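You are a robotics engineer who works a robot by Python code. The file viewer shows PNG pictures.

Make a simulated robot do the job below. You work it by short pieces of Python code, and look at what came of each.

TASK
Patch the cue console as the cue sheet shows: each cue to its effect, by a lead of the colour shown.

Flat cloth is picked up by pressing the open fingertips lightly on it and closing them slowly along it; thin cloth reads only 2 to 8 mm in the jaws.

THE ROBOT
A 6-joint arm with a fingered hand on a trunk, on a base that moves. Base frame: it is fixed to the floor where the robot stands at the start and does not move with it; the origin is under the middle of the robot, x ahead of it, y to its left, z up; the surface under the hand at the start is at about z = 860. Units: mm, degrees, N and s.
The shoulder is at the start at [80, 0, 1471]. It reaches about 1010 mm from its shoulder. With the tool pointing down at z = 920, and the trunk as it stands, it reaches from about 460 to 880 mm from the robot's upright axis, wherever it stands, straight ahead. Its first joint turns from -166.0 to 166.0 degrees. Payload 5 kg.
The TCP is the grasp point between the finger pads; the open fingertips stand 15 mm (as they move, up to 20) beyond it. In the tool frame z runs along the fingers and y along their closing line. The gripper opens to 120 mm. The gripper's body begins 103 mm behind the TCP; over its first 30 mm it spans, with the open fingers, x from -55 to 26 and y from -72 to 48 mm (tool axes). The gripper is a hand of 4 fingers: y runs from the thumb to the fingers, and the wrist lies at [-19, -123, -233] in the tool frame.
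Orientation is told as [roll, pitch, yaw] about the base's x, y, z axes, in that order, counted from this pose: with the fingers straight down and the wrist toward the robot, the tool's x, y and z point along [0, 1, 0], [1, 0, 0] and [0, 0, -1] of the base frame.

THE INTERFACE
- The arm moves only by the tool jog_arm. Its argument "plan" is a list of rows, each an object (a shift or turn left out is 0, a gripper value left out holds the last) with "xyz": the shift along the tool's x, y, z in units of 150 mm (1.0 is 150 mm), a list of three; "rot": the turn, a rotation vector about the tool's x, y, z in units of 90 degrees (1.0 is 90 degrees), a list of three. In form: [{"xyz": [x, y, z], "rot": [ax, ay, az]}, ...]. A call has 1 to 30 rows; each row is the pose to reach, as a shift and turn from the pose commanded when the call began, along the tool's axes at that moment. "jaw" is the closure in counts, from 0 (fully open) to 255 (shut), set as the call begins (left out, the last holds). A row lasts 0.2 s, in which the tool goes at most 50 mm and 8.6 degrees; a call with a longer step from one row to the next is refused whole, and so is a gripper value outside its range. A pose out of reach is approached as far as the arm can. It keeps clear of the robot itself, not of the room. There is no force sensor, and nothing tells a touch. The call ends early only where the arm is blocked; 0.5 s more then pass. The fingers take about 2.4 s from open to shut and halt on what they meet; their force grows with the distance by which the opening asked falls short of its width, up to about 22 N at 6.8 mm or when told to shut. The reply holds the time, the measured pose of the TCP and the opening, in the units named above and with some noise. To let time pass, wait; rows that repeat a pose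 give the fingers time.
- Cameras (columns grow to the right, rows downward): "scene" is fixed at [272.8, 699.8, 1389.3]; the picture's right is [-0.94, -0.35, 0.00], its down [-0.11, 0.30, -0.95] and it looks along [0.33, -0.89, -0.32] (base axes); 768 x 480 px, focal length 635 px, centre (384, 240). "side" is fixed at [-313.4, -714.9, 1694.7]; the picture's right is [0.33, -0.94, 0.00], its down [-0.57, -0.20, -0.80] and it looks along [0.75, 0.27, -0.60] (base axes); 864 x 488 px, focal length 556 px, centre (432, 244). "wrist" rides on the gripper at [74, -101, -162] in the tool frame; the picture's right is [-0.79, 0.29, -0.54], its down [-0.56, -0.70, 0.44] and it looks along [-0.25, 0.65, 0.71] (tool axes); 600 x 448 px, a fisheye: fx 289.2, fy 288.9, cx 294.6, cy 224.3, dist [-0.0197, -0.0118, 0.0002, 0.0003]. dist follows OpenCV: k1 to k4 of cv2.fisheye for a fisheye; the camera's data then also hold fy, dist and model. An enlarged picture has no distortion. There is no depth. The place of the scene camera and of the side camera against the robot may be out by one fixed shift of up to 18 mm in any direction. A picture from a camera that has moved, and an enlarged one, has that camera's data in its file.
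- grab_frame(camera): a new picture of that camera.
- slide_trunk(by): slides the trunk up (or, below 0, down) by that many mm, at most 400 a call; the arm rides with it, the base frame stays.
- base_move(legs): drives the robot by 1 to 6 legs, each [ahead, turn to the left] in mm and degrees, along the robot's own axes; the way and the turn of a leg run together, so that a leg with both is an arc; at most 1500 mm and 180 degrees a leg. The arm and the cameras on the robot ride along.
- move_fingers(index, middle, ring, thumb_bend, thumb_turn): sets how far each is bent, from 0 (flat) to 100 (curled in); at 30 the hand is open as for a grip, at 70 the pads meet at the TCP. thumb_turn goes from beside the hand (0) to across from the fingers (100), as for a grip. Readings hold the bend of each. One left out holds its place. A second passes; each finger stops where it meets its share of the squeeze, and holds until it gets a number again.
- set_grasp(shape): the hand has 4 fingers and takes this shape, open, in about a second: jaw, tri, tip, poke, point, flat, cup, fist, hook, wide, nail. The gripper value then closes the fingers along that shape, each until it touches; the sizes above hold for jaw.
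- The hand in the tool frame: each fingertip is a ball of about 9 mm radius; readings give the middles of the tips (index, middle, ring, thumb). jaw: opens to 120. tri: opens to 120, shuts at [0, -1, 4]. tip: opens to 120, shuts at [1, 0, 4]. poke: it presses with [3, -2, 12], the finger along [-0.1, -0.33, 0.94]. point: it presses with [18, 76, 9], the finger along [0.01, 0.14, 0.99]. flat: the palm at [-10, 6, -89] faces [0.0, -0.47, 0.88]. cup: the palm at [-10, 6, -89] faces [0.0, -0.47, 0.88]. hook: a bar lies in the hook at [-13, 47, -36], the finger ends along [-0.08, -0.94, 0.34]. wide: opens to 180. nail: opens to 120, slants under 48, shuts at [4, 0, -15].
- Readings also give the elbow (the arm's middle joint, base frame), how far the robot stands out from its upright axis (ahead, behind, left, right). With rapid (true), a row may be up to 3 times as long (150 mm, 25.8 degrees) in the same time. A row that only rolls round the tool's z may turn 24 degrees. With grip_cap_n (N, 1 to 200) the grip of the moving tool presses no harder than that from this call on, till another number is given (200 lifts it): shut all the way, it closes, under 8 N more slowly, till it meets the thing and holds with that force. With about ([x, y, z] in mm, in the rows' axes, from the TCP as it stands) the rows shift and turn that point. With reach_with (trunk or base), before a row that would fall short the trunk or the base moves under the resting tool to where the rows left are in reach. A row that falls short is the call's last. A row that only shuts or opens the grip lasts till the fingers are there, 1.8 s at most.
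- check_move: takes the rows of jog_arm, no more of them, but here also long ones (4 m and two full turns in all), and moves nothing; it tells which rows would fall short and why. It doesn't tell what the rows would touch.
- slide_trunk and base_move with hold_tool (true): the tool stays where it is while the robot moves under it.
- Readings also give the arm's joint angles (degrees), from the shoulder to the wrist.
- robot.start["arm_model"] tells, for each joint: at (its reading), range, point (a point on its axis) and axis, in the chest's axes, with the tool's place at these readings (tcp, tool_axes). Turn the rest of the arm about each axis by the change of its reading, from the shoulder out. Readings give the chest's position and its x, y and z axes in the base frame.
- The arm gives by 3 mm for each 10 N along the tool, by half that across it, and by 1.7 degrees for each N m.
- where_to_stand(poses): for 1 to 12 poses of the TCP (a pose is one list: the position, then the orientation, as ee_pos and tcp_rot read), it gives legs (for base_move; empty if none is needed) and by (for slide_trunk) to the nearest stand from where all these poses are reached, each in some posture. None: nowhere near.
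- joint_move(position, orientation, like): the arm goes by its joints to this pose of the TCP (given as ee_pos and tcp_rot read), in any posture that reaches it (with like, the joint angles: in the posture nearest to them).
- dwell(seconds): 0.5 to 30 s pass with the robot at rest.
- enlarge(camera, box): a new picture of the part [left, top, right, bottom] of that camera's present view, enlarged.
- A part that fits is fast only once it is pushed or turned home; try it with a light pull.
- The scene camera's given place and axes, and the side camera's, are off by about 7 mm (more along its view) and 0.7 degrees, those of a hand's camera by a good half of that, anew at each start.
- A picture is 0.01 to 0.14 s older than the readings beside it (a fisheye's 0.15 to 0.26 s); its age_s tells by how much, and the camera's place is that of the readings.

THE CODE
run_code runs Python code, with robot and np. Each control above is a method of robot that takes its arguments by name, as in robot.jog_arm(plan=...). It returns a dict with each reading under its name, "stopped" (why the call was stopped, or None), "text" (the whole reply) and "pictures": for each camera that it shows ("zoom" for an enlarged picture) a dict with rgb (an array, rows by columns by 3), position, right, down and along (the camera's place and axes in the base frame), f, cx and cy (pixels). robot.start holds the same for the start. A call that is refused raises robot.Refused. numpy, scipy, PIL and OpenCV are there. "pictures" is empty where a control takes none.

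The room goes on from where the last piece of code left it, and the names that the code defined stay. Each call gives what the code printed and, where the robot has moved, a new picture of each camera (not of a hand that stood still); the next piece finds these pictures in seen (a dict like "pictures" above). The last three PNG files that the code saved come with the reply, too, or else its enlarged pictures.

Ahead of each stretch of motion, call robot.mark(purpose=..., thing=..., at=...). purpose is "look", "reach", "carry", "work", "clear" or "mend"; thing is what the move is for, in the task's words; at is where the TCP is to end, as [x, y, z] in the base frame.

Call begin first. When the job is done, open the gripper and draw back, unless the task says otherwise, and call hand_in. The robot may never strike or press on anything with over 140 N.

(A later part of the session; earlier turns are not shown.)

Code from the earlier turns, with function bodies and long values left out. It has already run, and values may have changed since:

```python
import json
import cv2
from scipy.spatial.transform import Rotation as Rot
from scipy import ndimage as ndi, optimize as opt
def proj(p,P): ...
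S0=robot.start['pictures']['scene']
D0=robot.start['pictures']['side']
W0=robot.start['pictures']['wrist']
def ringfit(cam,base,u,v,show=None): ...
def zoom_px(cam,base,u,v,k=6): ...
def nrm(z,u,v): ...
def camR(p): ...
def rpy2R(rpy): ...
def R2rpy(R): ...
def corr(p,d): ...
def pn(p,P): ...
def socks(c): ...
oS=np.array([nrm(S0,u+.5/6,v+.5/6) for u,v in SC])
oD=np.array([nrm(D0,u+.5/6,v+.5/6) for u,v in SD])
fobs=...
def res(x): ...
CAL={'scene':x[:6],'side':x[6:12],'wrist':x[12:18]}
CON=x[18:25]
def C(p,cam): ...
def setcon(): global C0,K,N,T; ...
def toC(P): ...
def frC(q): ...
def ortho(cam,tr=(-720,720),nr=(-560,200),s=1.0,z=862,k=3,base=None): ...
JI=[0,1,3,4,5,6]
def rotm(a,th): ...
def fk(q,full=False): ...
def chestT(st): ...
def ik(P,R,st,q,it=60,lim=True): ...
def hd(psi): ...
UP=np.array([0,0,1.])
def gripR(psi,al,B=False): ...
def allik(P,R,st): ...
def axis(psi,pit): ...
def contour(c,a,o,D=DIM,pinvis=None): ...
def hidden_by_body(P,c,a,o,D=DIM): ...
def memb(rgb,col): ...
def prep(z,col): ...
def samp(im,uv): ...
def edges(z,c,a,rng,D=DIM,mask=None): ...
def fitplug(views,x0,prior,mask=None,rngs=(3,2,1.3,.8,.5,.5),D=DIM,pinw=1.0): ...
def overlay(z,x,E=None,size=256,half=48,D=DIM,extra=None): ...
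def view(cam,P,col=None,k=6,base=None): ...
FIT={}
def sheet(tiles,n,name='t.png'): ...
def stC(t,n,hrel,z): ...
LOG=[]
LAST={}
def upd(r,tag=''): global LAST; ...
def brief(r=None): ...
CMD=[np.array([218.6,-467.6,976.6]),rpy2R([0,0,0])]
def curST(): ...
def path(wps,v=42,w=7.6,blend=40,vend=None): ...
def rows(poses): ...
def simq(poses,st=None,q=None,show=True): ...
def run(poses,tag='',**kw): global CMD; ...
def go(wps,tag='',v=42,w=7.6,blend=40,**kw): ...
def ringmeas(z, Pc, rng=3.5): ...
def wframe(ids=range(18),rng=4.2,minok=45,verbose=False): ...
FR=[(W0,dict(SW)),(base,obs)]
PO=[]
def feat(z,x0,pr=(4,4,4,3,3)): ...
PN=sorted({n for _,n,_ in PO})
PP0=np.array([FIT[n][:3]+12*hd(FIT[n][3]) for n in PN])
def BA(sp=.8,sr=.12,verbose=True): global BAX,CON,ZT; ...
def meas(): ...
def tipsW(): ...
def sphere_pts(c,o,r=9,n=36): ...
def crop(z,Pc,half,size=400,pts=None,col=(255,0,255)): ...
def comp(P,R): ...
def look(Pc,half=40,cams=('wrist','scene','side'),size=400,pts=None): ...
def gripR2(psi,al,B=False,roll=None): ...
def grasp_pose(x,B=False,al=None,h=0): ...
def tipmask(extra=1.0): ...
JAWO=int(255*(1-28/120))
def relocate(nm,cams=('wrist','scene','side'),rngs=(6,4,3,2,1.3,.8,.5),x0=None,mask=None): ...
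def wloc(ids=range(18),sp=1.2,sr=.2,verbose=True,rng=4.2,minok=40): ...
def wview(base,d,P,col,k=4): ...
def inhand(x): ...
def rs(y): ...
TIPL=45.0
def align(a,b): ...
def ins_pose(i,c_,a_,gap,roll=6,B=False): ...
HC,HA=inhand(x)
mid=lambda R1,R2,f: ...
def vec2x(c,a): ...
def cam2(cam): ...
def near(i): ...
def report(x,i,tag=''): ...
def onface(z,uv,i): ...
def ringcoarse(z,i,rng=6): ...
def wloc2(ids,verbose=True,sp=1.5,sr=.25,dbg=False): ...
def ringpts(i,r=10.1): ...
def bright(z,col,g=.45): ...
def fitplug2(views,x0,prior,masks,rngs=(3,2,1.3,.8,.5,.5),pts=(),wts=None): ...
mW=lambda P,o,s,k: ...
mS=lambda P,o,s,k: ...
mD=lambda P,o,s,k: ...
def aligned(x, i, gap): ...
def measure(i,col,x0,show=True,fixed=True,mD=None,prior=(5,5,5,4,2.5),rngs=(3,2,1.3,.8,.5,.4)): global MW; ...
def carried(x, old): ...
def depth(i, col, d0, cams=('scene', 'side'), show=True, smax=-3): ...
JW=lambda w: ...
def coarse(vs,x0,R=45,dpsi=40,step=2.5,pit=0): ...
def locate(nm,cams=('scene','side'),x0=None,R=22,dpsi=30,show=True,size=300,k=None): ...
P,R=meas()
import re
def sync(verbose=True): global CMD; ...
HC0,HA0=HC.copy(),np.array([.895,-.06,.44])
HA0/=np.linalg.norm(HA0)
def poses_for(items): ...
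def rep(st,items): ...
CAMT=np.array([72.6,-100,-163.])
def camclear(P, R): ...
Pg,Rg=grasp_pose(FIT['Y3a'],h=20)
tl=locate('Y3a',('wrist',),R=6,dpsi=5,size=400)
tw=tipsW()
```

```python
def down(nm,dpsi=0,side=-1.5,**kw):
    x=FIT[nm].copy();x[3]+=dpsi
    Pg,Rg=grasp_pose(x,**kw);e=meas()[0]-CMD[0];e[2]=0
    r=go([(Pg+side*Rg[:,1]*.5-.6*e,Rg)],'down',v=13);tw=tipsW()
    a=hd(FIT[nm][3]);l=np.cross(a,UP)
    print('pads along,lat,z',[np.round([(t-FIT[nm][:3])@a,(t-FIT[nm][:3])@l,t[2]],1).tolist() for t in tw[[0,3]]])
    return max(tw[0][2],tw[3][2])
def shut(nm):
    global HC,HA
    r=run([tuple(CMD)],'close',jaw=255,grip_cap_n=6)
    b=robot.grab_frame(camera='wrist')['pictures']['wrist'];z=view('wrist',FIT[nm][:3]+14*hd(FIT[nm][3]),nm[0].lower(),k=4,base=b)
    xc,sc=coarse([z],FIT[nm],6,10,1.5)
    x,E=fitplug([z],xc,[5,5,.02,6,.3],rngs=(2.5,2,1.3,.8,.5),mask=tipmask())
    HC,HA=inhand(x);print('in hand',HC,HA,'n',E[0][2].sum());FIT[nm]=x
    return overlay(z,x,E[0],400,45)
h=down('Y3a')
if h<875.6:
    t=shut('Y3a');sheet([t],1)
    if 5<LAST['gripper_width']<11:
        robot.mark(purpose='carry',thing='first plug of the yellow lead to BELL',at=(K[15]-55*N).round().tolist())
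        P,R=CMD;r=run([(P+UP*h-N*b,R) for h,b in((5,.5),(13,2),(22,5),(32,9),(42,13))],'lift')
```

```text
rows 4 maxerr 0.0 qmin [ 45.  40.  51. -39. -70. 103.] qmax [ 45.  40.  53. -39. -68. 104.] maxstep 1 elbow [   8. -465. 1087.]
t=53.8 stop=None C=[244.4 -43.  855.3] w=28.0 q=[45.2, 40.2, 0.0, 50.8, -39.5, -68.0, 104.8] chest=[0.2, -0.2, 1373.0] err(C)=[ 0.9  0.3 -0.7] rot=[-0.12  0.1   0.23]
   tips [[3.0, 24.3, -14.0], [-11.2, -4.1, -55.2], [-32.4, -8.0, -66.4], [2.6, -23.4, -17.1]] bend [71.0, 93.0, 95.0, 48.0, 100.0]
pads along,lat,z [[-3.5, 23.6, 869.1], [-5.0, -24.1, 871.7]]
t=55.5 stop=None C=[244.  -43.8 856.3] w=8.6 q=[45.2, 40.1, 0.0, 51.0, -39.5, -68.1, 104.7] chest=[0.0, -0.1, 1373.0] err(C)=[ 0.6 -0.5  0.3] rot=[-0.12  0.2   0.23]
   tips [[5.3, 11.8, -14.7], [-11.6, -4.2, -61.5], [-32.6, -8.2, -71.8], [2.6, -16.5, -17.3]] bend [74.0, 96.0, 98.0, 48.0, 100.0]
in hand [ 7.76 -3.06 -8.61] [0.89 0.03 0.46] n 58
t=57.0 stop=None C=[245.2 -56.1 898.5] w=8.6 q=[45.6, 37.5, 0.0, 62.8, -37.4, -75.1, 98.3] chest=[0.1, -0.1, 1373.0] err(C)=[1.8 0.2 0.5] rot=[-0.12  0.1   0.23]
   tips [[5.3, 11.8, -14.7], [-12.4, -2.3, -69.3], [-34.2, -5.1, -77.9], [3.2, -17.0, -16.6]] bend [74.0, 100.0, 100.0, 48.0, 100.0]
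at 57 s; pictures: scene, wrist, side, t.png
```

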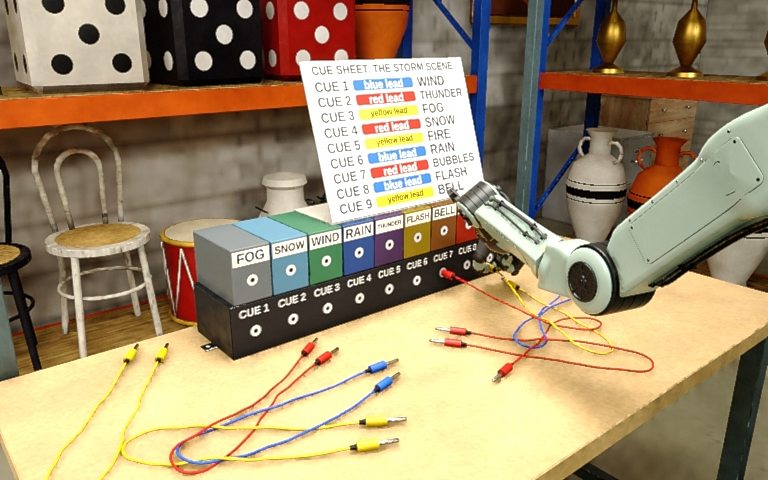

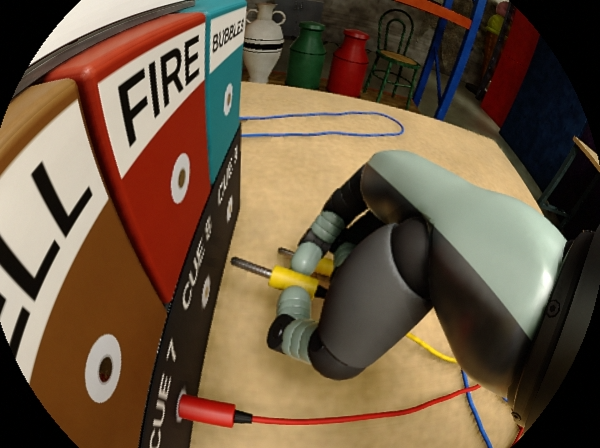

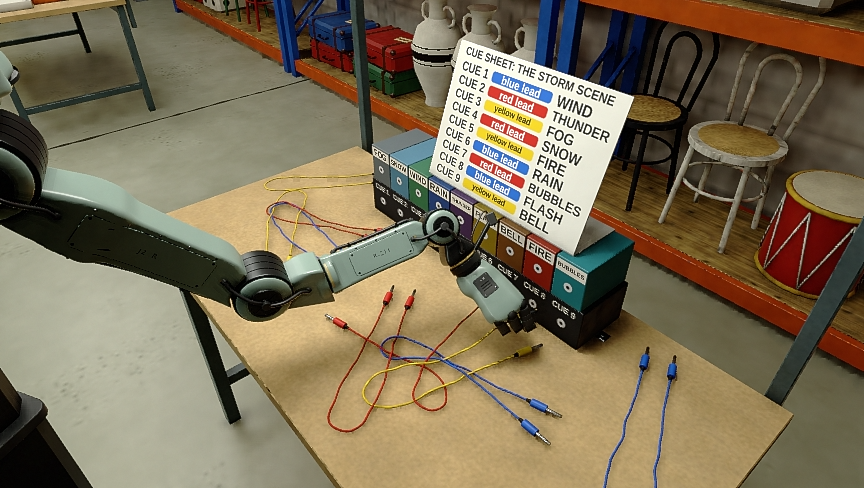

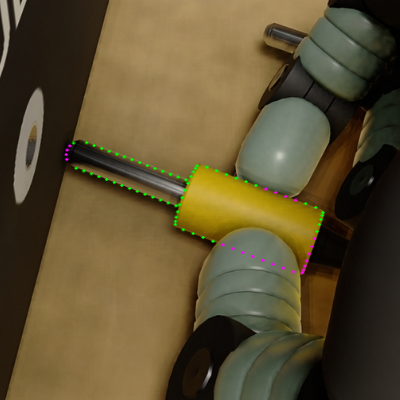

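```python
def predicted():
    P,R=meas();return vec2x(P+R@HC,R@HA)
Pi,Ri=ins_pose(15,HC,HA,8);print(camclear(*ins_pose(15,HC,HA,-22)))
r=go([(Pi-22*N+30*T,Ri),(Pi,Ri)],'carry',v=34,blend=25)
upd(robot.dwell(seconds=0.5))
x=measure(15,'y',predicted(),rngs=(4,3,2,1.3,.8,.5,.4))
```

```text
(np.float64(118.4), np.float64(83.2))
rows 6 maxerr 0.0 qmin [ 43.  33.  67. -35. -88.  78.] qmax [ 46.  36.  87. -24. -77.  95.] maxstep 8 elbow [  -0. -501. 1054.]
t=58.6 stop=None C=[154.4 -55.5 988.3] w=8.5 q=[42.6, 34.9, 0.0, 85.1, -24.8, -88.1, 80.1] chest=[-0.1, -0.0, 1373.0] err(C)=[-0.2  0.2 -0.7] rot=[-0.1 -0.1  0.2]
   tips [[5.3, 11.8, -14.7], [-12.4, -2.3, -69.3], [-34.2, -5.1, -77.9], [3.2, -17.0, -16.6]] bend [74.0, 100.0, 100.0, 48.0, 100.0]
wloc [5, 6, 7, 8, 14, 15, 16, 17] [ 0.67  1.37  2.53  0.11  0.18 -0.02] rms 0.32
wrist tip-socket t,n,z [ -0.05 -10.49   3.65] yaw -1.1 pitch 3.2
at 59 s; pictures: scene, wrist, side, t.png
```

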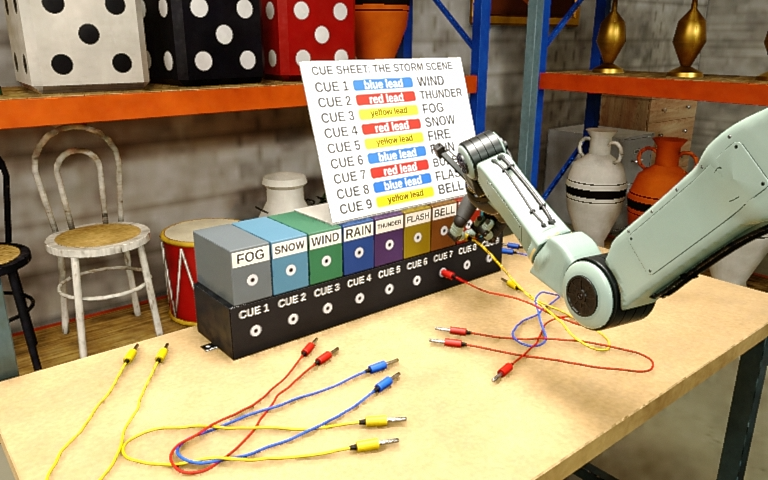

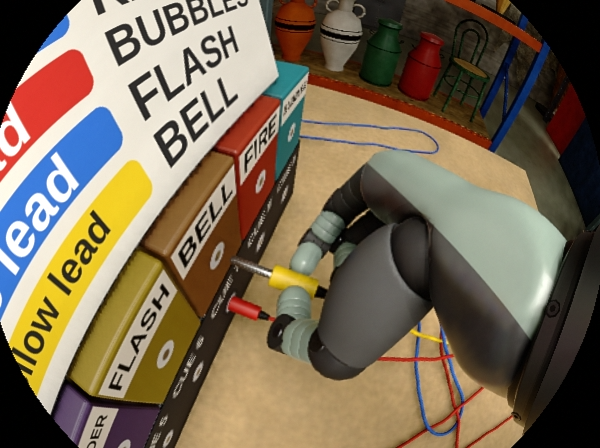

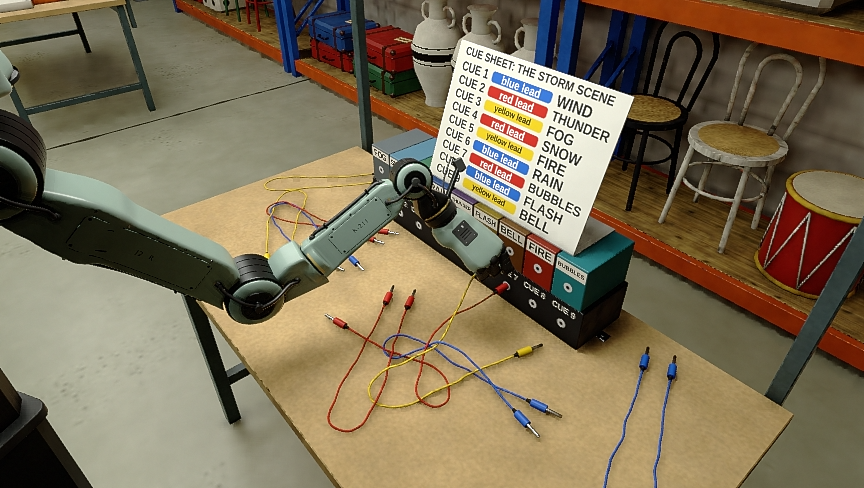

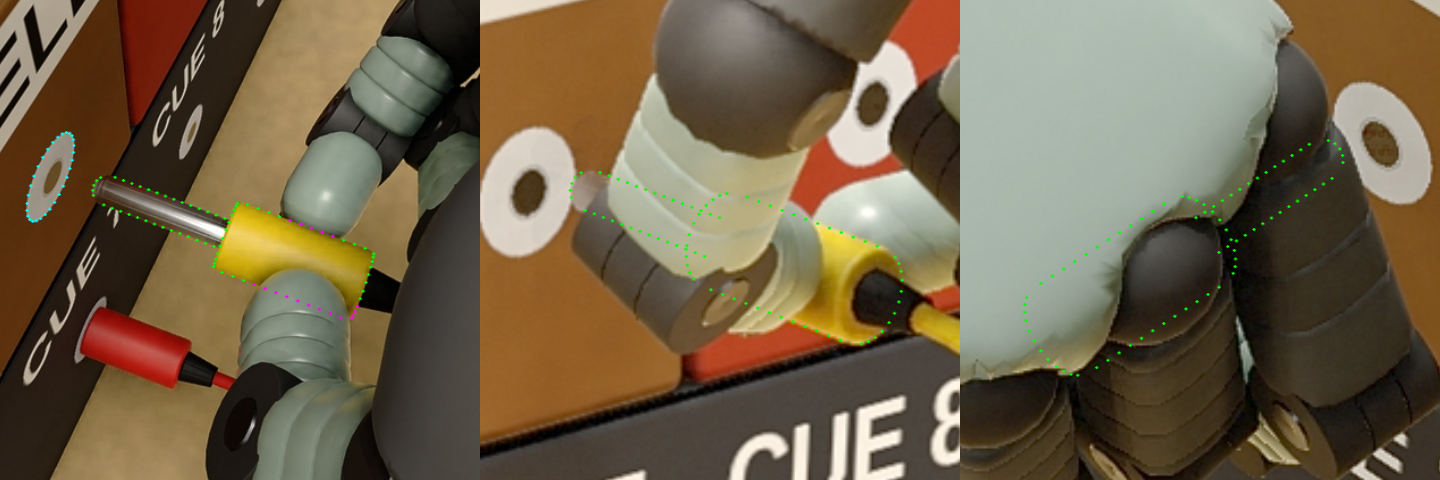

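```python
def incam(x,base,d):
    cp,cR=cam2(corr(base,d));return cR.T@(x[:3]-cp),cR.T@axis(*x[3:])
def refit_inhand(col,cc,ca,i,search=True):
    base=robot.grab_frame(camera='wrist')['pictures']['wrist'];d=MW[1];cp,cR=cam2(corr(base,d))
    x0=vec2x(cp+cR@cc,cR@ca);zw=wview(base,d,x0[:3]+18*N,col,3.2);tm=tipmask()
    best=None
    for sh in(np.arange(-10,3.1,1.) if search else [0]):
        c=x0[:3]+sh*axis(*x0[3:]);q,n,ok,kind,sc=edges(zw,c,axis(*x0[3:]),.8);v=(ok&(kind==2)).sum()-.1*abs(sh)
        if best is None or v>best[0]: best=(v,sh)
    x0[:3]+=best[1]*axis(*x0[3:])
    x,E=fitplug2([zw],x0,(3,3,3,4,2.5),[lambda P,o,s,k:tm(P,o)&(s<26)],rngs=(2,1.3,.8,.5))
    c2,a2=incam(x,base,d);slip=(c2-cc)@ca;ang=np.degrees(np.arccos(np.clip(a2@ca,-1,1)))
    print('slip %.1f ang %.1f n %d'%(slip,ang,E[0][2].sum()));return slip,ang,overlay(zw,x,E[0],400,50)
def enter(i,col,x,thing):
    global PA,RA,PADREL,CC,CA
    robot.mark(purpose='work',thing=thing,at=(K[i]-26*N).round().tolist())
    CC,CA=incam(x,MW[0],MW[1]);a=axis(*x[3:]);gap=-((x[:3]+TIPL*a-K[i])@N)
    # pads in the camera's frame, by the readings
    cp0,cR0=cam2(corr(MW[0],CAL['wrist']));cp,cR=cam2(corr(MW[0],MW[1]));tw=tipsW()
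    pad=cp+cR@(cR0.T@((tw[0]+tw[3])/2-cp0));PADREL=align(a,N)@(pad-x[:3]);print('pads rel t,n,z',np.array([PADREL@T,PADREL@N,PADREL[2]]))
    PA,RA=aligned(x,i,0);P0,R0_=CMD;Pg=PA-N*gap
    g1=min(4,gap)
    ps=[(P0+(Pg-P0)*.55+N*(gap-g1)*.3,mid(R0_,RA,.55)),(PA-N*(g1+(gap-g1)*.3),RA)]+[(PA+N*d,RA) for d in(-g1*.8,-1,1.5,4.5,7)]
    r=run(ps,'enter')
    slip,ang,t=refit_inhand(col,CC,CA,i)
    return slip,ang,t
def press(i,col,give=7.5,d1=20.5):
    r=run([(PA+N*d,RA) for d in(10,14,17.5,d1-.8,d1)],'feed')
    slip,ang,t=refit_inhand(col,CC,CA,i)
    d=min(d1+slip,19.3);P=CMD[0];P2=PA+N*(d-26)-PADREL-UP*.3
    r=run([(P-N*.5,RA),(P-N*3,RA),(P+(P2-P)*.5,RA),(P+(P2-P)*.88,RA),(P2,RA)],'behind',jaw=JW(16))
    r=run([tuple(CMD)],'close',jaw=255,grip_cap_n=200)
    L=30-d+2.3+give
    r=run([(P2+N*L*f,RA) for f in(.14,.32,.5,.67,.82,.94,1)],'home')
    upd(robot.dwell(seconds=0.5))
    return [t]+look(K[i]-18*N,cams=('wrist','scene'),size=400,half=34)
slip,ang,t=enter(15,'y',x,'plug the yellow lead into BELL')
tl=[t]
if slip>-2 and ang<4: tl+=press(15,'y')
sheet(tl,4)
```

```text
pads rel t,n,z [ 1.5  -4.81  0.46]
t=60.9 stop=None C=[153.9 -39.2 987.1] w=8.5 q=[41.9, 39.3, 0.0, 78.3, -26.1, -89.2, 80.6] chest=[0.3, -0.2, 1373.0] err(C)=[ 0.2 -0.1 -0.8] rot=[ 0.04 -0.35 -0.02]
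   tips [[5.3, 11.8, -14.7], [-12.4, -2.3, -69.3], [-34.2, -5.1, -77.9], [3.2, -17.0, -16.6]] bend [74.0, 100.0, 100.0, 48.0, 100.0]
slip -0.2 ang 0.6 n 42
t=63.9 stop=None C=[153.7 -27.3 988.6] w=6.9 q=[41.7, 41.1, 0.0, 74.7, -26.2, -87.7, 81.6] chest=[-1.4, 0.7, 1372.6] err(C)=[-0.  -1.7  0.7] rot=[-0.09 -0.14  0.03]
   tips [[5.6, 11.0, -13.2], [-12.3, -2.5, -65.9], [-32.9, -5.4, -73.5], [3.3, -15.7, -16.1]] bend [74.0, 99.0, 100.0, 48.0, 100.0]
slip -9.0 ang 4.7 n 24
t=66.0 stop=None C=[153.4 -56.4 987.3] w=16.4 q=[42.2, 36.9, 0.0, 82.5, -25.9, -90.6, 79.6] chest=[0.8, 0.9, 1373.1] err(C)=[ 1.2 -0.6  0.2] rot=[-0.09 -0.14  0.03]
   tips [[4.6, 17.9, -14.1], [-11.5, -3.9, -56.3], [-33.9, -8.3, -65.9], [3.3, -17.8, -17.0]] bend [73.0, 93.0, 95.0, 48.0, 100.0]
t=67.5 stop=None C=[155.4 -57.4 987.5] w=3.2 q=[42.2, 36.9, 0.0, 82.5, -26.0, -90.7, 79.6] chest=[0.3, 1.0, 1373.1] err(C)=[ 3.2 -1.6  0.4] rot=[ 0.1  -0.24  0.12]
   tips [[6.8, 10.4, -13.9], [-10.4, -4.3, -64.3], [-33.7, -8.2, -71.6], [2.2, -12.8, -16.9]] bend [75.0, 98.0, 99.0, 48.0, 100.0]
t=69.5 stop=None C=[154.1 -34.6 989.8] w=1.9 q=[41.6, 40.4, 0.0, 76.0, -26.4, -88.5, 81.6] chest=[-2.9, 0.3, 1374.5] err(C)=[ 2.  -7.1  2.7] rot=[-0.16 -0.2   0.44]
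   tips [[5.2, 10.4, -13.7], [-10.6, -2.4, -69.3], [-32.9, -5.6, -77.7], [-1.0, -11.6, -18.7]] bend [75.0, 100.0, 100.0, 48.0, 100.0]
at 70 s; pictures: scene, wrist, side, t.png
```

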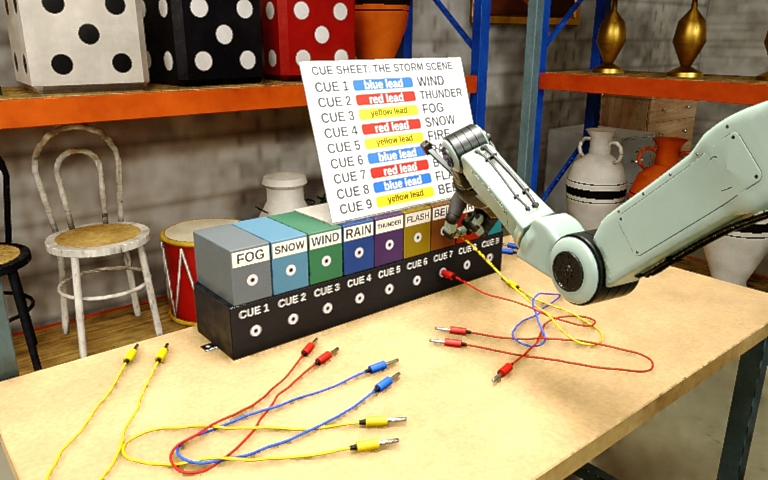

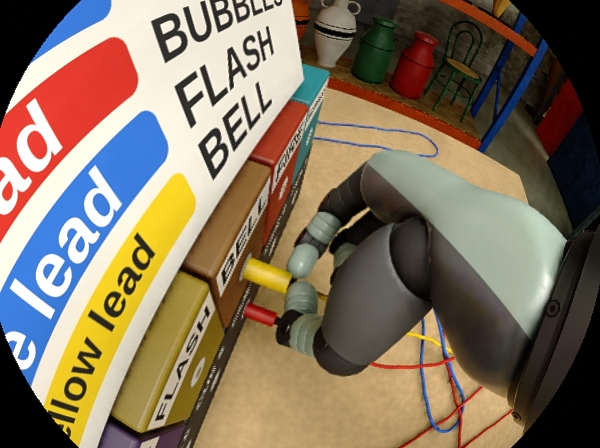

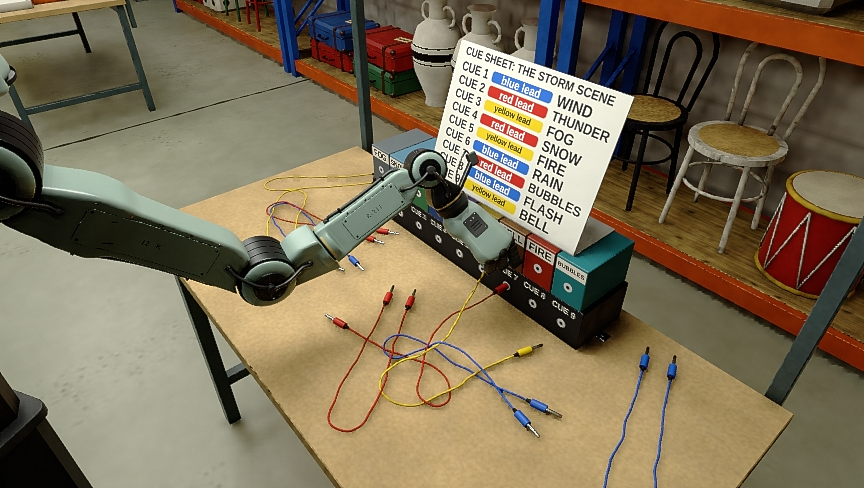

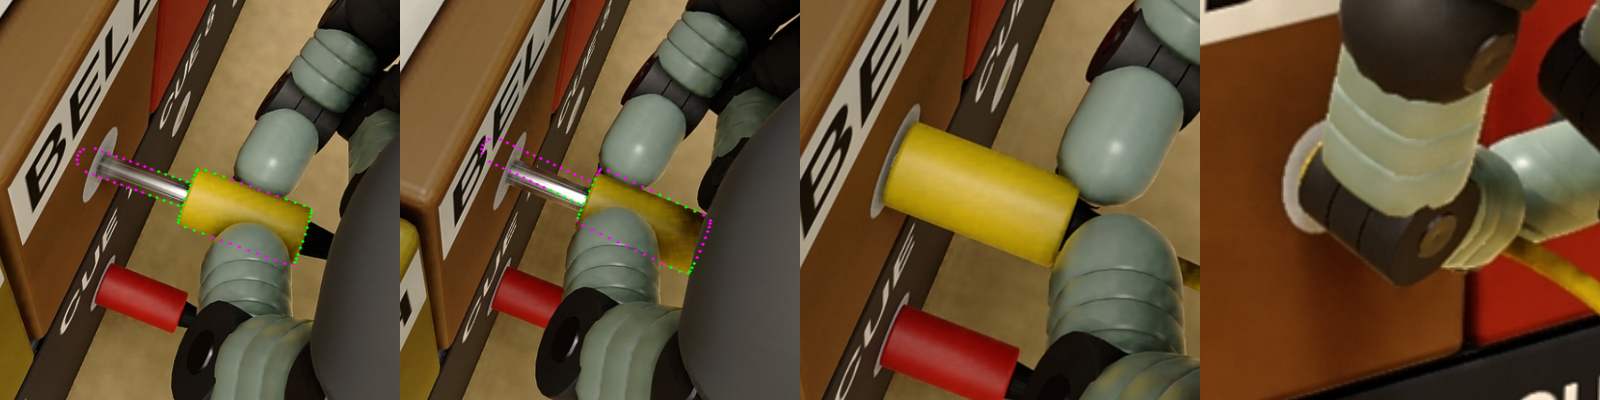

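```python
FR.append((MW[0],MW[2]))
LAG={1:2.5,2:2.5,3:2.5}
def BA(verbose=True):
    global CON,ZT
    nf=len(FR);npl=len(PN);sp=np.array([[LAG.get(i,1.0)]*3+[.15]*3 for i in range(nf)])
    def res(x):
        s,d,w,c,sh,zt=x[:6],x[6:12],x[12:18],x[18:25],x[25:28],x[28]
        pp=np.c_[x[29:29+2*npl].reshape(-1,2),np.full(npl,zt+7.5)];fr=x[29+2*npl:].reshape(-1,6)
        cams={'scene':corr(S0,s),'side':corr(D0,d)};Kk=socks(c)
        for i,(b,_) in enumerate(FR): cams[i]=corr(b,w+fr[i])
        r=[(pn(cams['scene'],Kk)-oS).ravel()/1e-4,(pn(cams['side'],Kk)-oD).ravel()/1e-4]
        for i,(b,ob) in enumerate(FR):
            if ob: r.append((pn(cams[i],Kk[list(ob)])-np.array(list(ob.values()))).ravel()/4e-4)
        for key,nm,o in PO: r.append((pn(cams[key],pp[PN.index(nm)])[0]-o)/(3e-4 if isinstance(key,str) else 1.5e-3))
        for cam,P,o in fobs: r.append((pn(cams[cam],P)[0]-o)/1.5e-3)
        r+=[(s[:3]-camR(S0).T@sh)/[4,4,7],s[3:]/.5,(d[:3]-camR(D0).T@sh)/[4,4,7],d[3:]/.5,w[:3]/3,w[3:]/.4,sh/9,[(zt-860)/2],(fr/sp).ravel()]
        return np.concatenate(r)
    x0=np.r_[CAL['scene'],CAL['side'],CAL['wrist'],CON,0,0,0,860,PP0[:,:2].ravel(),np.zeros(6*nf)]
    s=opt.least_squares(res,x0,loss='soft_l1',f_scale=1.5,x_scale='jac');x=s.x
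    sd=np.sqrt(np.diag(np.linalg.inv(s.jac.T@s.jac)))
    for n,a,b in [('scene',0,6),('side',6,12),('wrist',12,18),('con',18,25),('zt',28,29)]: print(n,x[a:b],sd[a:b])
    print(x[29+2*npl:].reshape(-1,6));print('rms',np.sqrt((s.fun**2).mean()))
    return x
print(CAL,CON)
xb=BA()
tl=locate('Y3b',('side',),size=400)
o,t1=depth(15,'y',29,('scene',),show=False);sheet(tl+[cv2.resize(t1[0],(400,400))],2)
```

```text
{'scene': array([-8.98, -9.54,  1.38,  0.66, -0.04, -0.14]), 'side': array([ 9.76, -8.58, -9.1 ,  0.29, -0.22, -0.05]), 'wrist': array([-0.3 , -2.48,  1.26,  0.28,  0.25, -0.45])} [ 691.69 -434.72  905.2   -30.16   76.28   95.3     0.07]
scene [-7.07 -9.46  2.68  0.67 -0.12 -0.16] [3.35 1.12 4.11 0.04 0.15 0.06]
side [11.21 -8.19 -8.35  0.31 -0.25 -0.11] [1.93 1.17 3.2  0.04 0.12 0.1 ]
wrist [ 0.42 -1.69  3.52  0.36  0.29 -0.49] [1.   0.91 1.24 0.08 0.11 0.13]
con [ 691.83 -435.25  905.21  -30.09   76.23   95.25    0.01] [1.39 1.18 0.96 0.15 0.24 0.31 0.09]
zt [859.98] [0.97]
[[-0.51 -0.01  0.15  0.   -0.07 -0.01]
 [ 0.92 -0.97 -3.13 -0.05 -0.04 -0.07]
 [ 0.13 -0.84 -0.75  0.03 -0.01  0.04]
 [ 0.01 -0.02  0.08 -0.07  0.04 -0.01]
 [ 0.69 -0.18 -0.01  0.08  0.05  0.03]
 [-0.27  0.3   0.73  0.05  0.07 -0.03]]
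rms 0.4727711686444505
Y3b ('side',) [288.07 -86.03 867.5 ] psi 14.8 score 1.36 n [70] moved 0.7
scene depth 29.1 tilt [0.02 0.02] n 3 3
at 70 s; pictures: t.png
```

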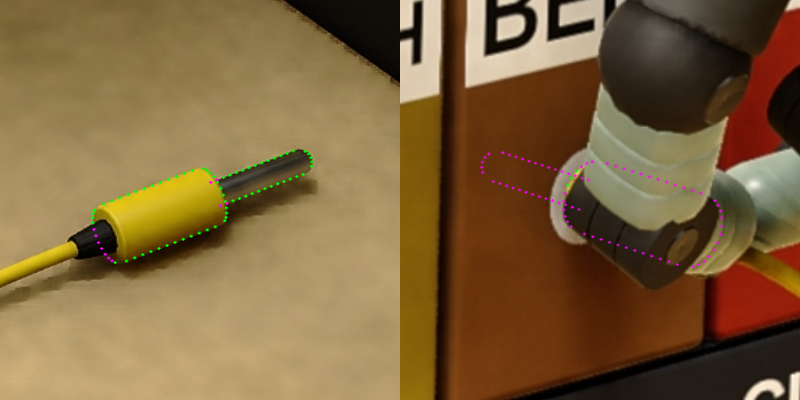

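```python
CAL.update(scene=xb[:6],side=xb[6:12],wrist=xb[12:18]);CON=xb[18:25];ZT=860.0;setcon()
tl=locate('Y3b',('side',),show=False)
def pull(give=None):
    P,R=CMD;g=give if give is not None else float(np.clip(-(meas()[0]-P)@N,4,10))
    r=run([(P-N*d,R) for d in(g*.45,g*.9,g+2.5,g+4.5)],'pull',grip_cap_n=5)
def reach(nm,thing,via=(),h=20,dpsi=0,up=32,dry=False,**kw):
    x=FIT[nm].copy();x[3]+=dpsi;Pg,Rg=grasp_pose(x,h=h,**kw);P,R=CMD
    ps=[(P,R)]+path([(P+UP*up-N*8,R)]+list(via)+[(Pg+UP*25,Rg),(Pg,Rg)],v=40,blend=25)
    Q,e=simq(ps+[grasp_pose(x,**kw)]);print('cam',min(camclear(*p)[0] for p in ps+[grasp_pose(x,**kw)]),min(camclear(*p)[1] for p in ps))
    if dry: return ps
    assert e<2 and Q[:,3].min()>18
    robot.mark(purpose='reach',thing=thing,at=FIT[nm][:3].round().tolist())
    r=run(ps,'reach',jaw=JAWO);upd(robot.dwell(seconds=0.5))
    return locate(nm,('wrist',),R=6,dpsi=5,size=400,show=False)
pull()
Pg,Rg=grasp_pose(FIT['Y3b'])
tl=reach('Y3b','second plug of the yellow lead for cue 9',via=[(np.r_[(Pg-25*T)[:2],CMD[0][2]+22],Rg)])
o,t1=depth(15,'y',29,('scene','side'),show=False);sheet(tl+[cv2.resize(t,(400,400)) for t in t1],3)
```

```text
Y3b ('side',) [287.85 -86.03 867.5 ] psi 14.8 score 1.36 n [70] moved 0.8
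t=71.2 stop=None C=[152.6 -38.1 988.3] w=1.2 q=[41.7, 39.2, 0.0, 78.2, -26.3, -88.9, 81.1] chest=[-0.3, 0.4, 1373.5] err(C)=[0.9 1.3 1.2] rot=[-0.18  0.06 -0.01]
   tips [[4.6, 7.4, -13.9], [-10.6, -2.4, -69.3], [-32.9, -5.6, -77.7], [3.1, -10.5, -17.0]] bend [75.0, 100.0, 100.0, 50.0, 100.0]
rows 11 maxerr 0.0 qmin [ 42.  36.  59. -37. -93.  80.] qmax [ 50.  40.  82. -26. -69. 100.] maxstep 5 elbow [  22. -494. 1066.]
cam 53.6 75.4
t=74.2 stop=None C=[289.  -85.9 876.9] w=27.9 q=[49.9, 35.7, 0.0, 62.4, -36.8, -72.1, 97.6] chest=[-0.1, 0.2, 1373.5] err(C)=[ 0.6 -0.6  1. ] rot=[-0.22 -0.1  -0.01]
   tips [[3.6, 24.1, -14.5], [-11.8, -4.3, -55.2], [-33.5, -7.8, -64.9], [2.9, -23.9, -16.4]] bend [71.0, 93.0, 95.0, 48.0, 100.0]
Y3b ('wrist',) [286.65 -86.28 867.5 ] psi 14.6 score 0.89 n [65] moved 1.2
scene depth 28.9 tilt [1.71 0.71] n 20 44
side depth 28.9 tilt [-1.38  0.02] n 16 30
at 75 s; pictures: scene, wrist, side, t.png
```

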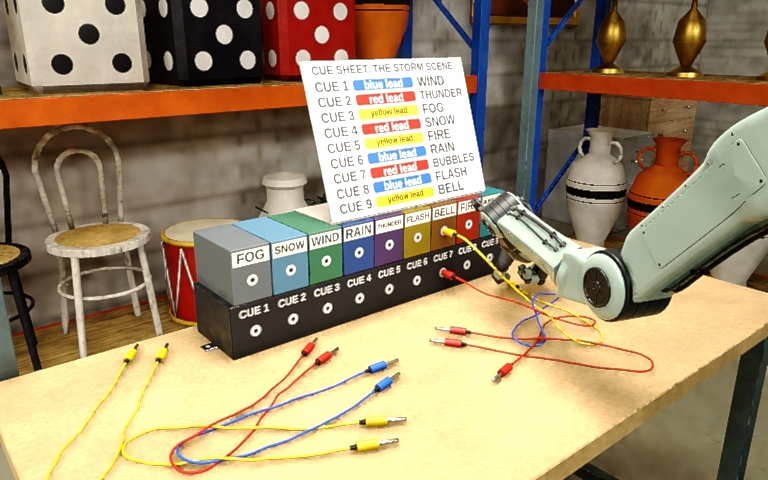

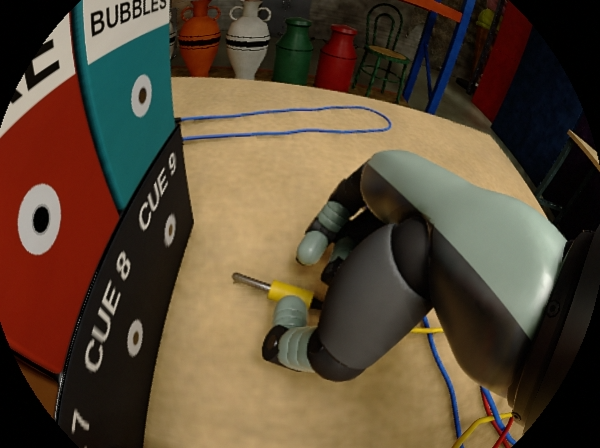

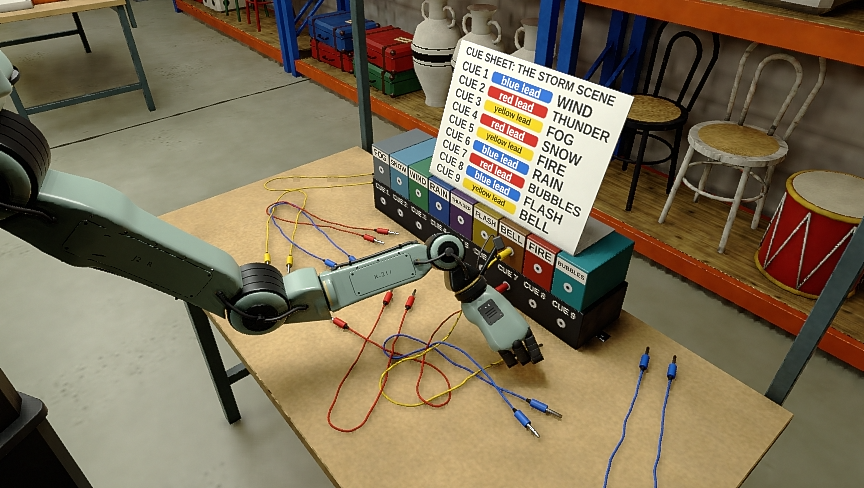

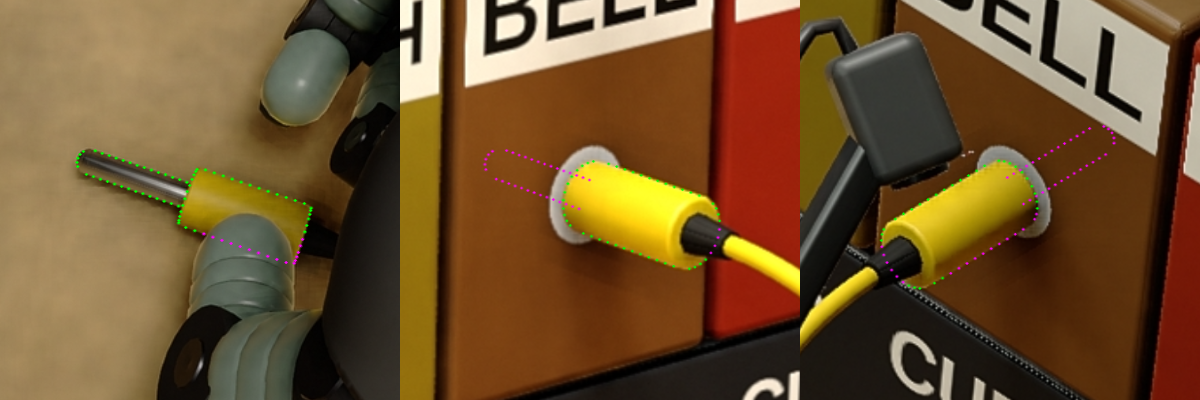

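```python
def carry(i,col,thing,via=(),gap=7,lift=30,back=28,dry=False,v=38):
    Pi,Ri=ins_pose(i,HC,HA,gap);P,R=CMD
    first=[(P+UP*h,R) for h in(4,11)]
    save=list(CMD);CMD[0]=first[-1][0]
    ps=first+path([(P+UP*lift,R)]+list(via)+[(Pi-back*N+UP*3,Ri),(Pi,Ri)],v=v,blend=25);CMD[0]=save[0]
    Q,e=simq(ps+[ins_pose(i,HC,HA,-14)]);print('cam',min(camclear(*p)[0] for p in ps+[ins_pose(i,HC,HA,-14)]),min(camclear(*p)[1] for p in ps+[ins_pose(i,HC,HA,-14)]))
    if dry: return ps
    assert e<2 and Q[:,3].min()>18
    robot.mark(purpose='carry',thing=thing,at=Pi.round().tolist())
    r=run(ps,'carry');upd(robot.dwell(seconds=0.5))
    if LAST['gripper_width']<4: print('LOST THE PLUG');return None
    return measure(i,col,predicted(),rngs=(4,3,2,1.3,.8,.5,.4))
h=down('Y3b')
if h<875.6:
    t=shut('Y3b');sheet([t],1,'g.png')
    if 5<LAST['gripper_width']<11: x=carry(8,'y','second plug of the yellow lead to cue 9',lift=22,back=16)
```

```text
rows 4 maxerr 0.0 qmin [ 50.  36.  59. -37. -71.  98.] qmax [ 50.  36.  62. -37. -69. 100.] maxstep 1 elbow [  21. -495. 1065.]
t=75.8 stop=None C=[286.4 -86.3 855.5] w=27.9 q=[49.7, 35.6, 0.0, 59.2, -37.6, -69.6, 99.8] chest=[-0.2, 0.2, 1373.5] err(C)=[ 0.4 -1.4 -0.4] rot=[-0.3  -0.1   0.16]
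   tips [[3.6, 24.1, -14.5], [-11.8, -4.3, -55.2], [-33.5, -7.8, -64.9], [2.9, -23.9, -16.4]] bend [71.0, 93.0, 95.0, 48.0, 100.0]
pads along,lat,z [[-3.5, 23.8, 870.1], [-4.8, -24.2, 871.4]]
t=77.5 stop=None C=[286.2 -86.4 855.5] w=9.1 q=[49.7, 35.6, 0.0, 59.3, -37.6, -69.6, 99.8] chest=[-0.3, 0.3, 1373.5] err(C)=[ 0.2 -1.5 -0.4] rot=[-0.3  -0.1   0.16]
   tips [[5.2, 11.8, -14.8], [-10.5, -4.9, -62.6], [-33.2, -8.1, -70.6], [1.5, -17.1, -16.9]] bend [74.0, 96.0, 98.0, 48.0, 100.0]
in hand [  6.75  -1.09 -10.04] [ 0.89 -0.07  0.45] n 60
rows 7 maxerr 0.0 qmin [ 50.  36.  50. -37. -72.  82.] qmax [ 55.  45.  64. -23. -64.  99.] maxstep 8 elbow [  21. -495. 1065.]
cam 31.6 48.3
t=79.3 stop=None C=[304.8 -54.1 894. ] w=8.4 q=[54.6, 41.1, 0.0, 57.6, -23.5, -66.8, 82.8] chest=[0.2, 0.2, 1373.5] err(C)=[ 0.2 -0.5  0.8] rot=[ 0.12 -0.02  0.01]
   tips [[5.2, 11.8, -14.8], [-11.1, -3.2, -69.2], [-33.4, -5.2, -78.3], [2.7, -16.7, -17.2]] bend [74.0, 100.0, 100.0, 48.0, 100.0]
wloc [7, 8, 16, 17] [ 0.51 -0.61  0.73 -0.12  0.04 -0.04] rms 0.28
wrist tip-socket t,n,z [ 0.56 -7.56  0.07] yaw 0.7 pitch 1.0
at 80 s; pictures: scene, wrist, side, g.png, t.png
```

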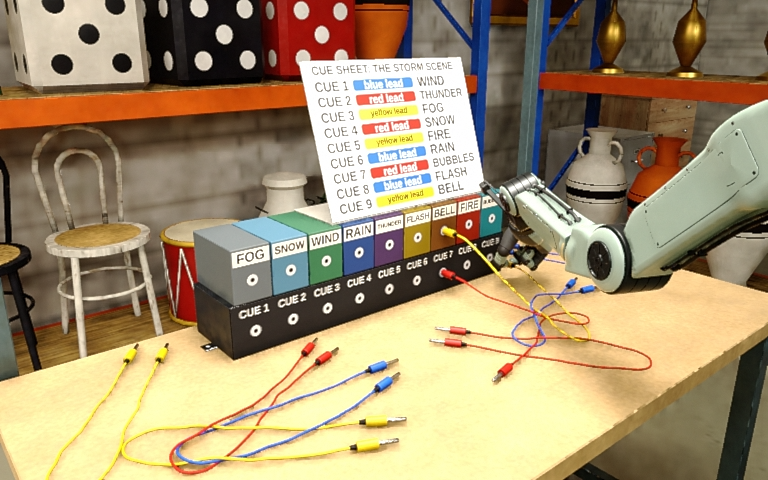

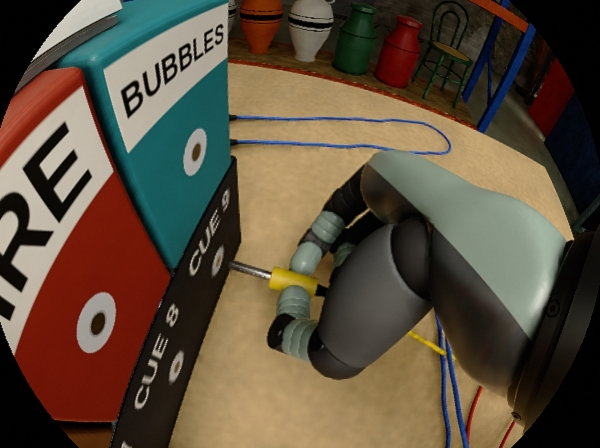

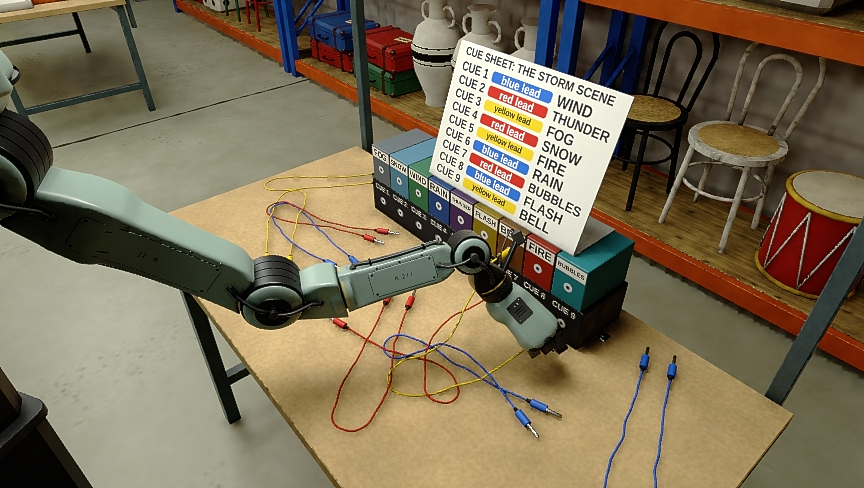

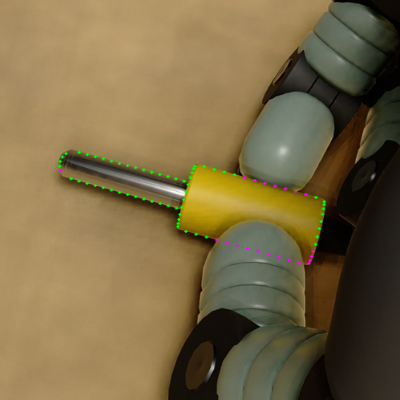

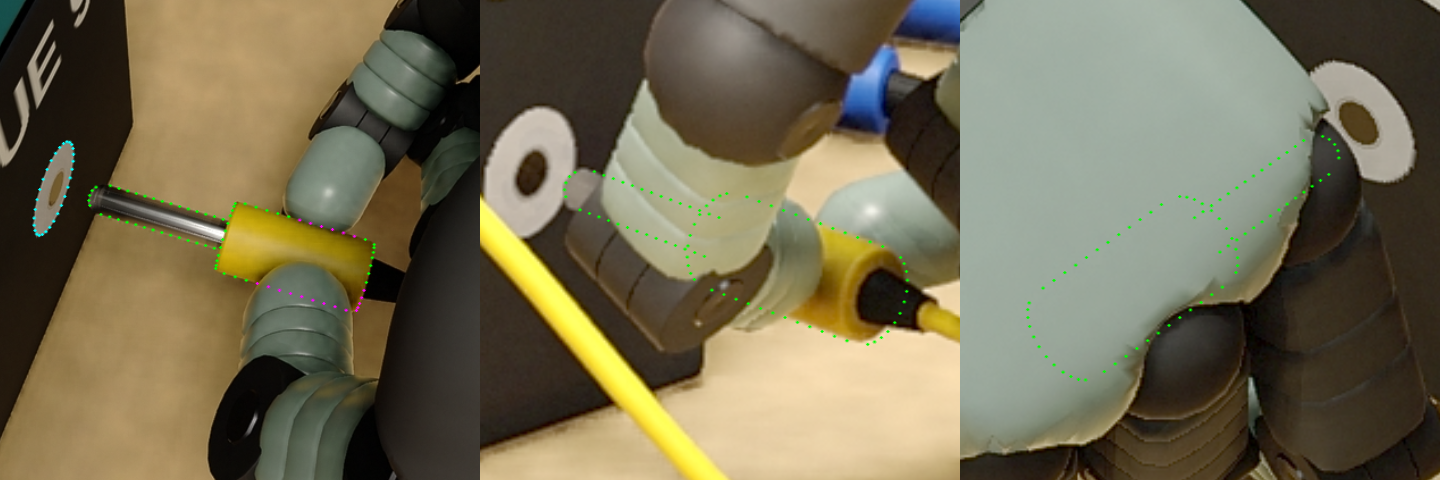

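```python
def refit_inhand(col,cc,ca,i,lo=-15):
    base=robot.grab_frame(camera='wrist')['pictures']['wrist'];d=MW[1];cp,cR=cam2(corr(base,d))
    x0=vec2x(cp+cR@cc,cR@ca);zw=wview(base,d,x0[:3]+16*N,col,3.2);tm=tipmask()
    # the body's front edge along a line just off the pin, on the far side from the thumb
    a=axis(*x0[3:]);w=zw['position']-x0[:3];w-=(w@a)*a;w/=np.linalg.norm(w);e2=np.cross(a,w)
    ss=np.arange(-8,24,.2)
    pr=np.mean([samp(zw['m'],proj(zw,x0[:3]+np.outer(ss,a)+7.4*(np.cos(t)*w+np.sin(t)*e2))[None])[0] for t in(-.35,-.18,0,.18,.35)],0)
    k=np.nonzero(pr>.5*pr.max())[0].max();slip=ss[k]-15.1
    x0[:3]+=slip*a
    x,E=fitplug2([zw],x0,(2,2,2,3,2),[lambda P,o,s,k:tm(P,o)&(s<26)],rngs=(1.5,1,.6))
    c2,a2=incam(x,base,d);ang=np.degrees(np.arccos(np.clip(a2@ca,-1,1)))
    print('slip %.1f (fit %.1f) ang %.1f n %d'%(slip,(c2-cc)@ca,ang,E[0][2].sum()));return slip,ang,overlay(zw,x,E[0],400,50)
D1=13.5
def enter(i,col,x,thing):
    global PA,RA,PADREL,CC,CA
    robot.mark(purpose='work',thing=thing,at=(K[i]-36*N).round().tolist())
    CC,CA=incam(x,MW[0],MW[1]);a=axis(*x[3:]);gap=-((x[:3]+TIPL*a-K[i])@N)
    cp0,cR0=cam2(corr(MW[0],CAL['wrist']));cp,cR=cam2(corr(MW[0],MW[1]));tw=tipsW()
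    pad=cp+cR@(cR0.T@((tw[0]+tw[3])/2-cp0));PADREL=align(a,N)@(pad-x[:3]);print('pads rel t,n,z',np.array([PADREL@T,PADREL@N,PADREL[2]]))
    PADREL=N*(PADREL@N)+T*(.5*(PADREL@T))+UP*(.5*PADREL[2]+.5*3.8)
    PA,RA=aligned(x,i,0);P0,R0_=CMD;Pg=PA-N*gap
    g1=min(4,gap);big=np.linalg.norm(Pg-P0)>2.5
    ps=([(P0+(Pg-P0)*.55+N*(gap-g1)*.3,mid(R0_,RA,.55))] if big else [])+[(PA-N*(g1+(gap-g1)*.4),RA)]+[(PA+N*d,RA) for d in(-g1*.8,-1,1.5,5,9,12.3,D1)]
    r=run(ps,'enter')
    slip,ang,t=refit_inhand(col,CC,CA,i)
    return D1+slip-.7,ang,t
def press(i,col,d,give=8.5):
    P=CMD[0];P2=PA+N*(d-26)-PADREL
    r=run([(P-N*1,RA),(P-N*4,RA),(P+(P2-P)*.5,RA),(P+(P2-P)*.88,RA),(P2,RA)],'behind',jaw=JW(16))
    r=run([tuple(CMD)],'close',jaw=255,grip_cap_n=200)
    L=30-d+2.3+give
    r=run([(P2+N*L*f,RA) for f in(.12,.3,.5,.68,.83,.94,1)],'home')
    upd(robot.dwell(seconds=0.5))
    return look(K[i]-18*N,cams=('wrist','scene'),size=400,half=34)
def plug_in(i,col,x,thing):
    d,ang,t=enter(i,col,x,thing);tl=[t];print('depth about %.1f'%d)
    if d>7 and ang<5: tl+=press(i,col,d)
    sheet(tl,3)
plug_in(8,'y',x,'plug the yellow lead into cue 9')
```

```text
pads rel t,n,z [-0.27 -6.1   5.47]
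t=81.8 stop=None C=[304.2 -33.1 892.8] w=8.4 q=[53.9, 45.4, 0.0, 49.9, -24.4, -64.5, 83.8] chest=[-0.7, 0.4, 1373.5] err(C)=[-0.4 -0.4 -1.1] rot=[-0.04  0.12  0.04]
   tips [[5.2, 11.8, -14.8], [-11.1, -3.2, -69.2], [-33.4, -5.2, -78.3], [2.6, -16.8, -16.3]] bend [74.0, 100.0, 100.0, 48.0, 100.0]
slip -0.7 (fit -0.6) ang 0.8 n 40
depth about 12.1
t=84.0 stop=None C=[304.9 -54.  888.5] w=16.4 q=[54.7, 41.4, 0.0, 56.7, -23.5, -66.7, 81.8] chest=[-0.2, 0.2, 1373.5] err(C)=[ 0.2 -0.  -0.8] rot=[-0.09  0.01 -0.09]
   tips [[5.1, 16.6, -14.2], [-11.3, -5.1, -55.9], [-33.0, -7.9, -65.1], [3.3, -18.7, -16.5]] bend [73.0, 93.0, 95.0, 48.0, 100.0]
t=85.7 stop=None C=[305.  -54.5 888.7] w=0.9 q=[54.7, 41.5, 0.0, 56.5, -23.5, -66.8, 81.8] chest=[-0.3, 0.1, 1373.5] err(C)=[ 0.2 -0.5 -0.6] rot=[ 0.   -0.19 -0.05]
   tips [[5.8, 7.8, -14.9], [-10.4, -4.5, -64.8], [-32.9, -8.7, -74.0], [2.4, -13.2, -15.8]] bend [75.0, 98.0, 100.0, 49.0, 100.0]
t=87.4 stop=None C=[306.8 -34.  887.5] w=1.4 q=[53.9, 46.4, 0.0, 46.7, -25.0, -63.0, 85.2] chest=[-3.8, 2.2, 1373.6] err(C)=[ 2.1 -8.7 -1.8] rot=[-0.16 -0.23  0.53]
   tips [[6.0, 6.8, -15.1], [-10.7, -1.4, -68.4], [-33.2, -4.7, -77.5], [0.9, -11.2, -17.6]] bend [76.0, 100.0, 100.0, 49.0, 100.0]
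at 88 s; pictures: scene, wrist, side, t.png
```

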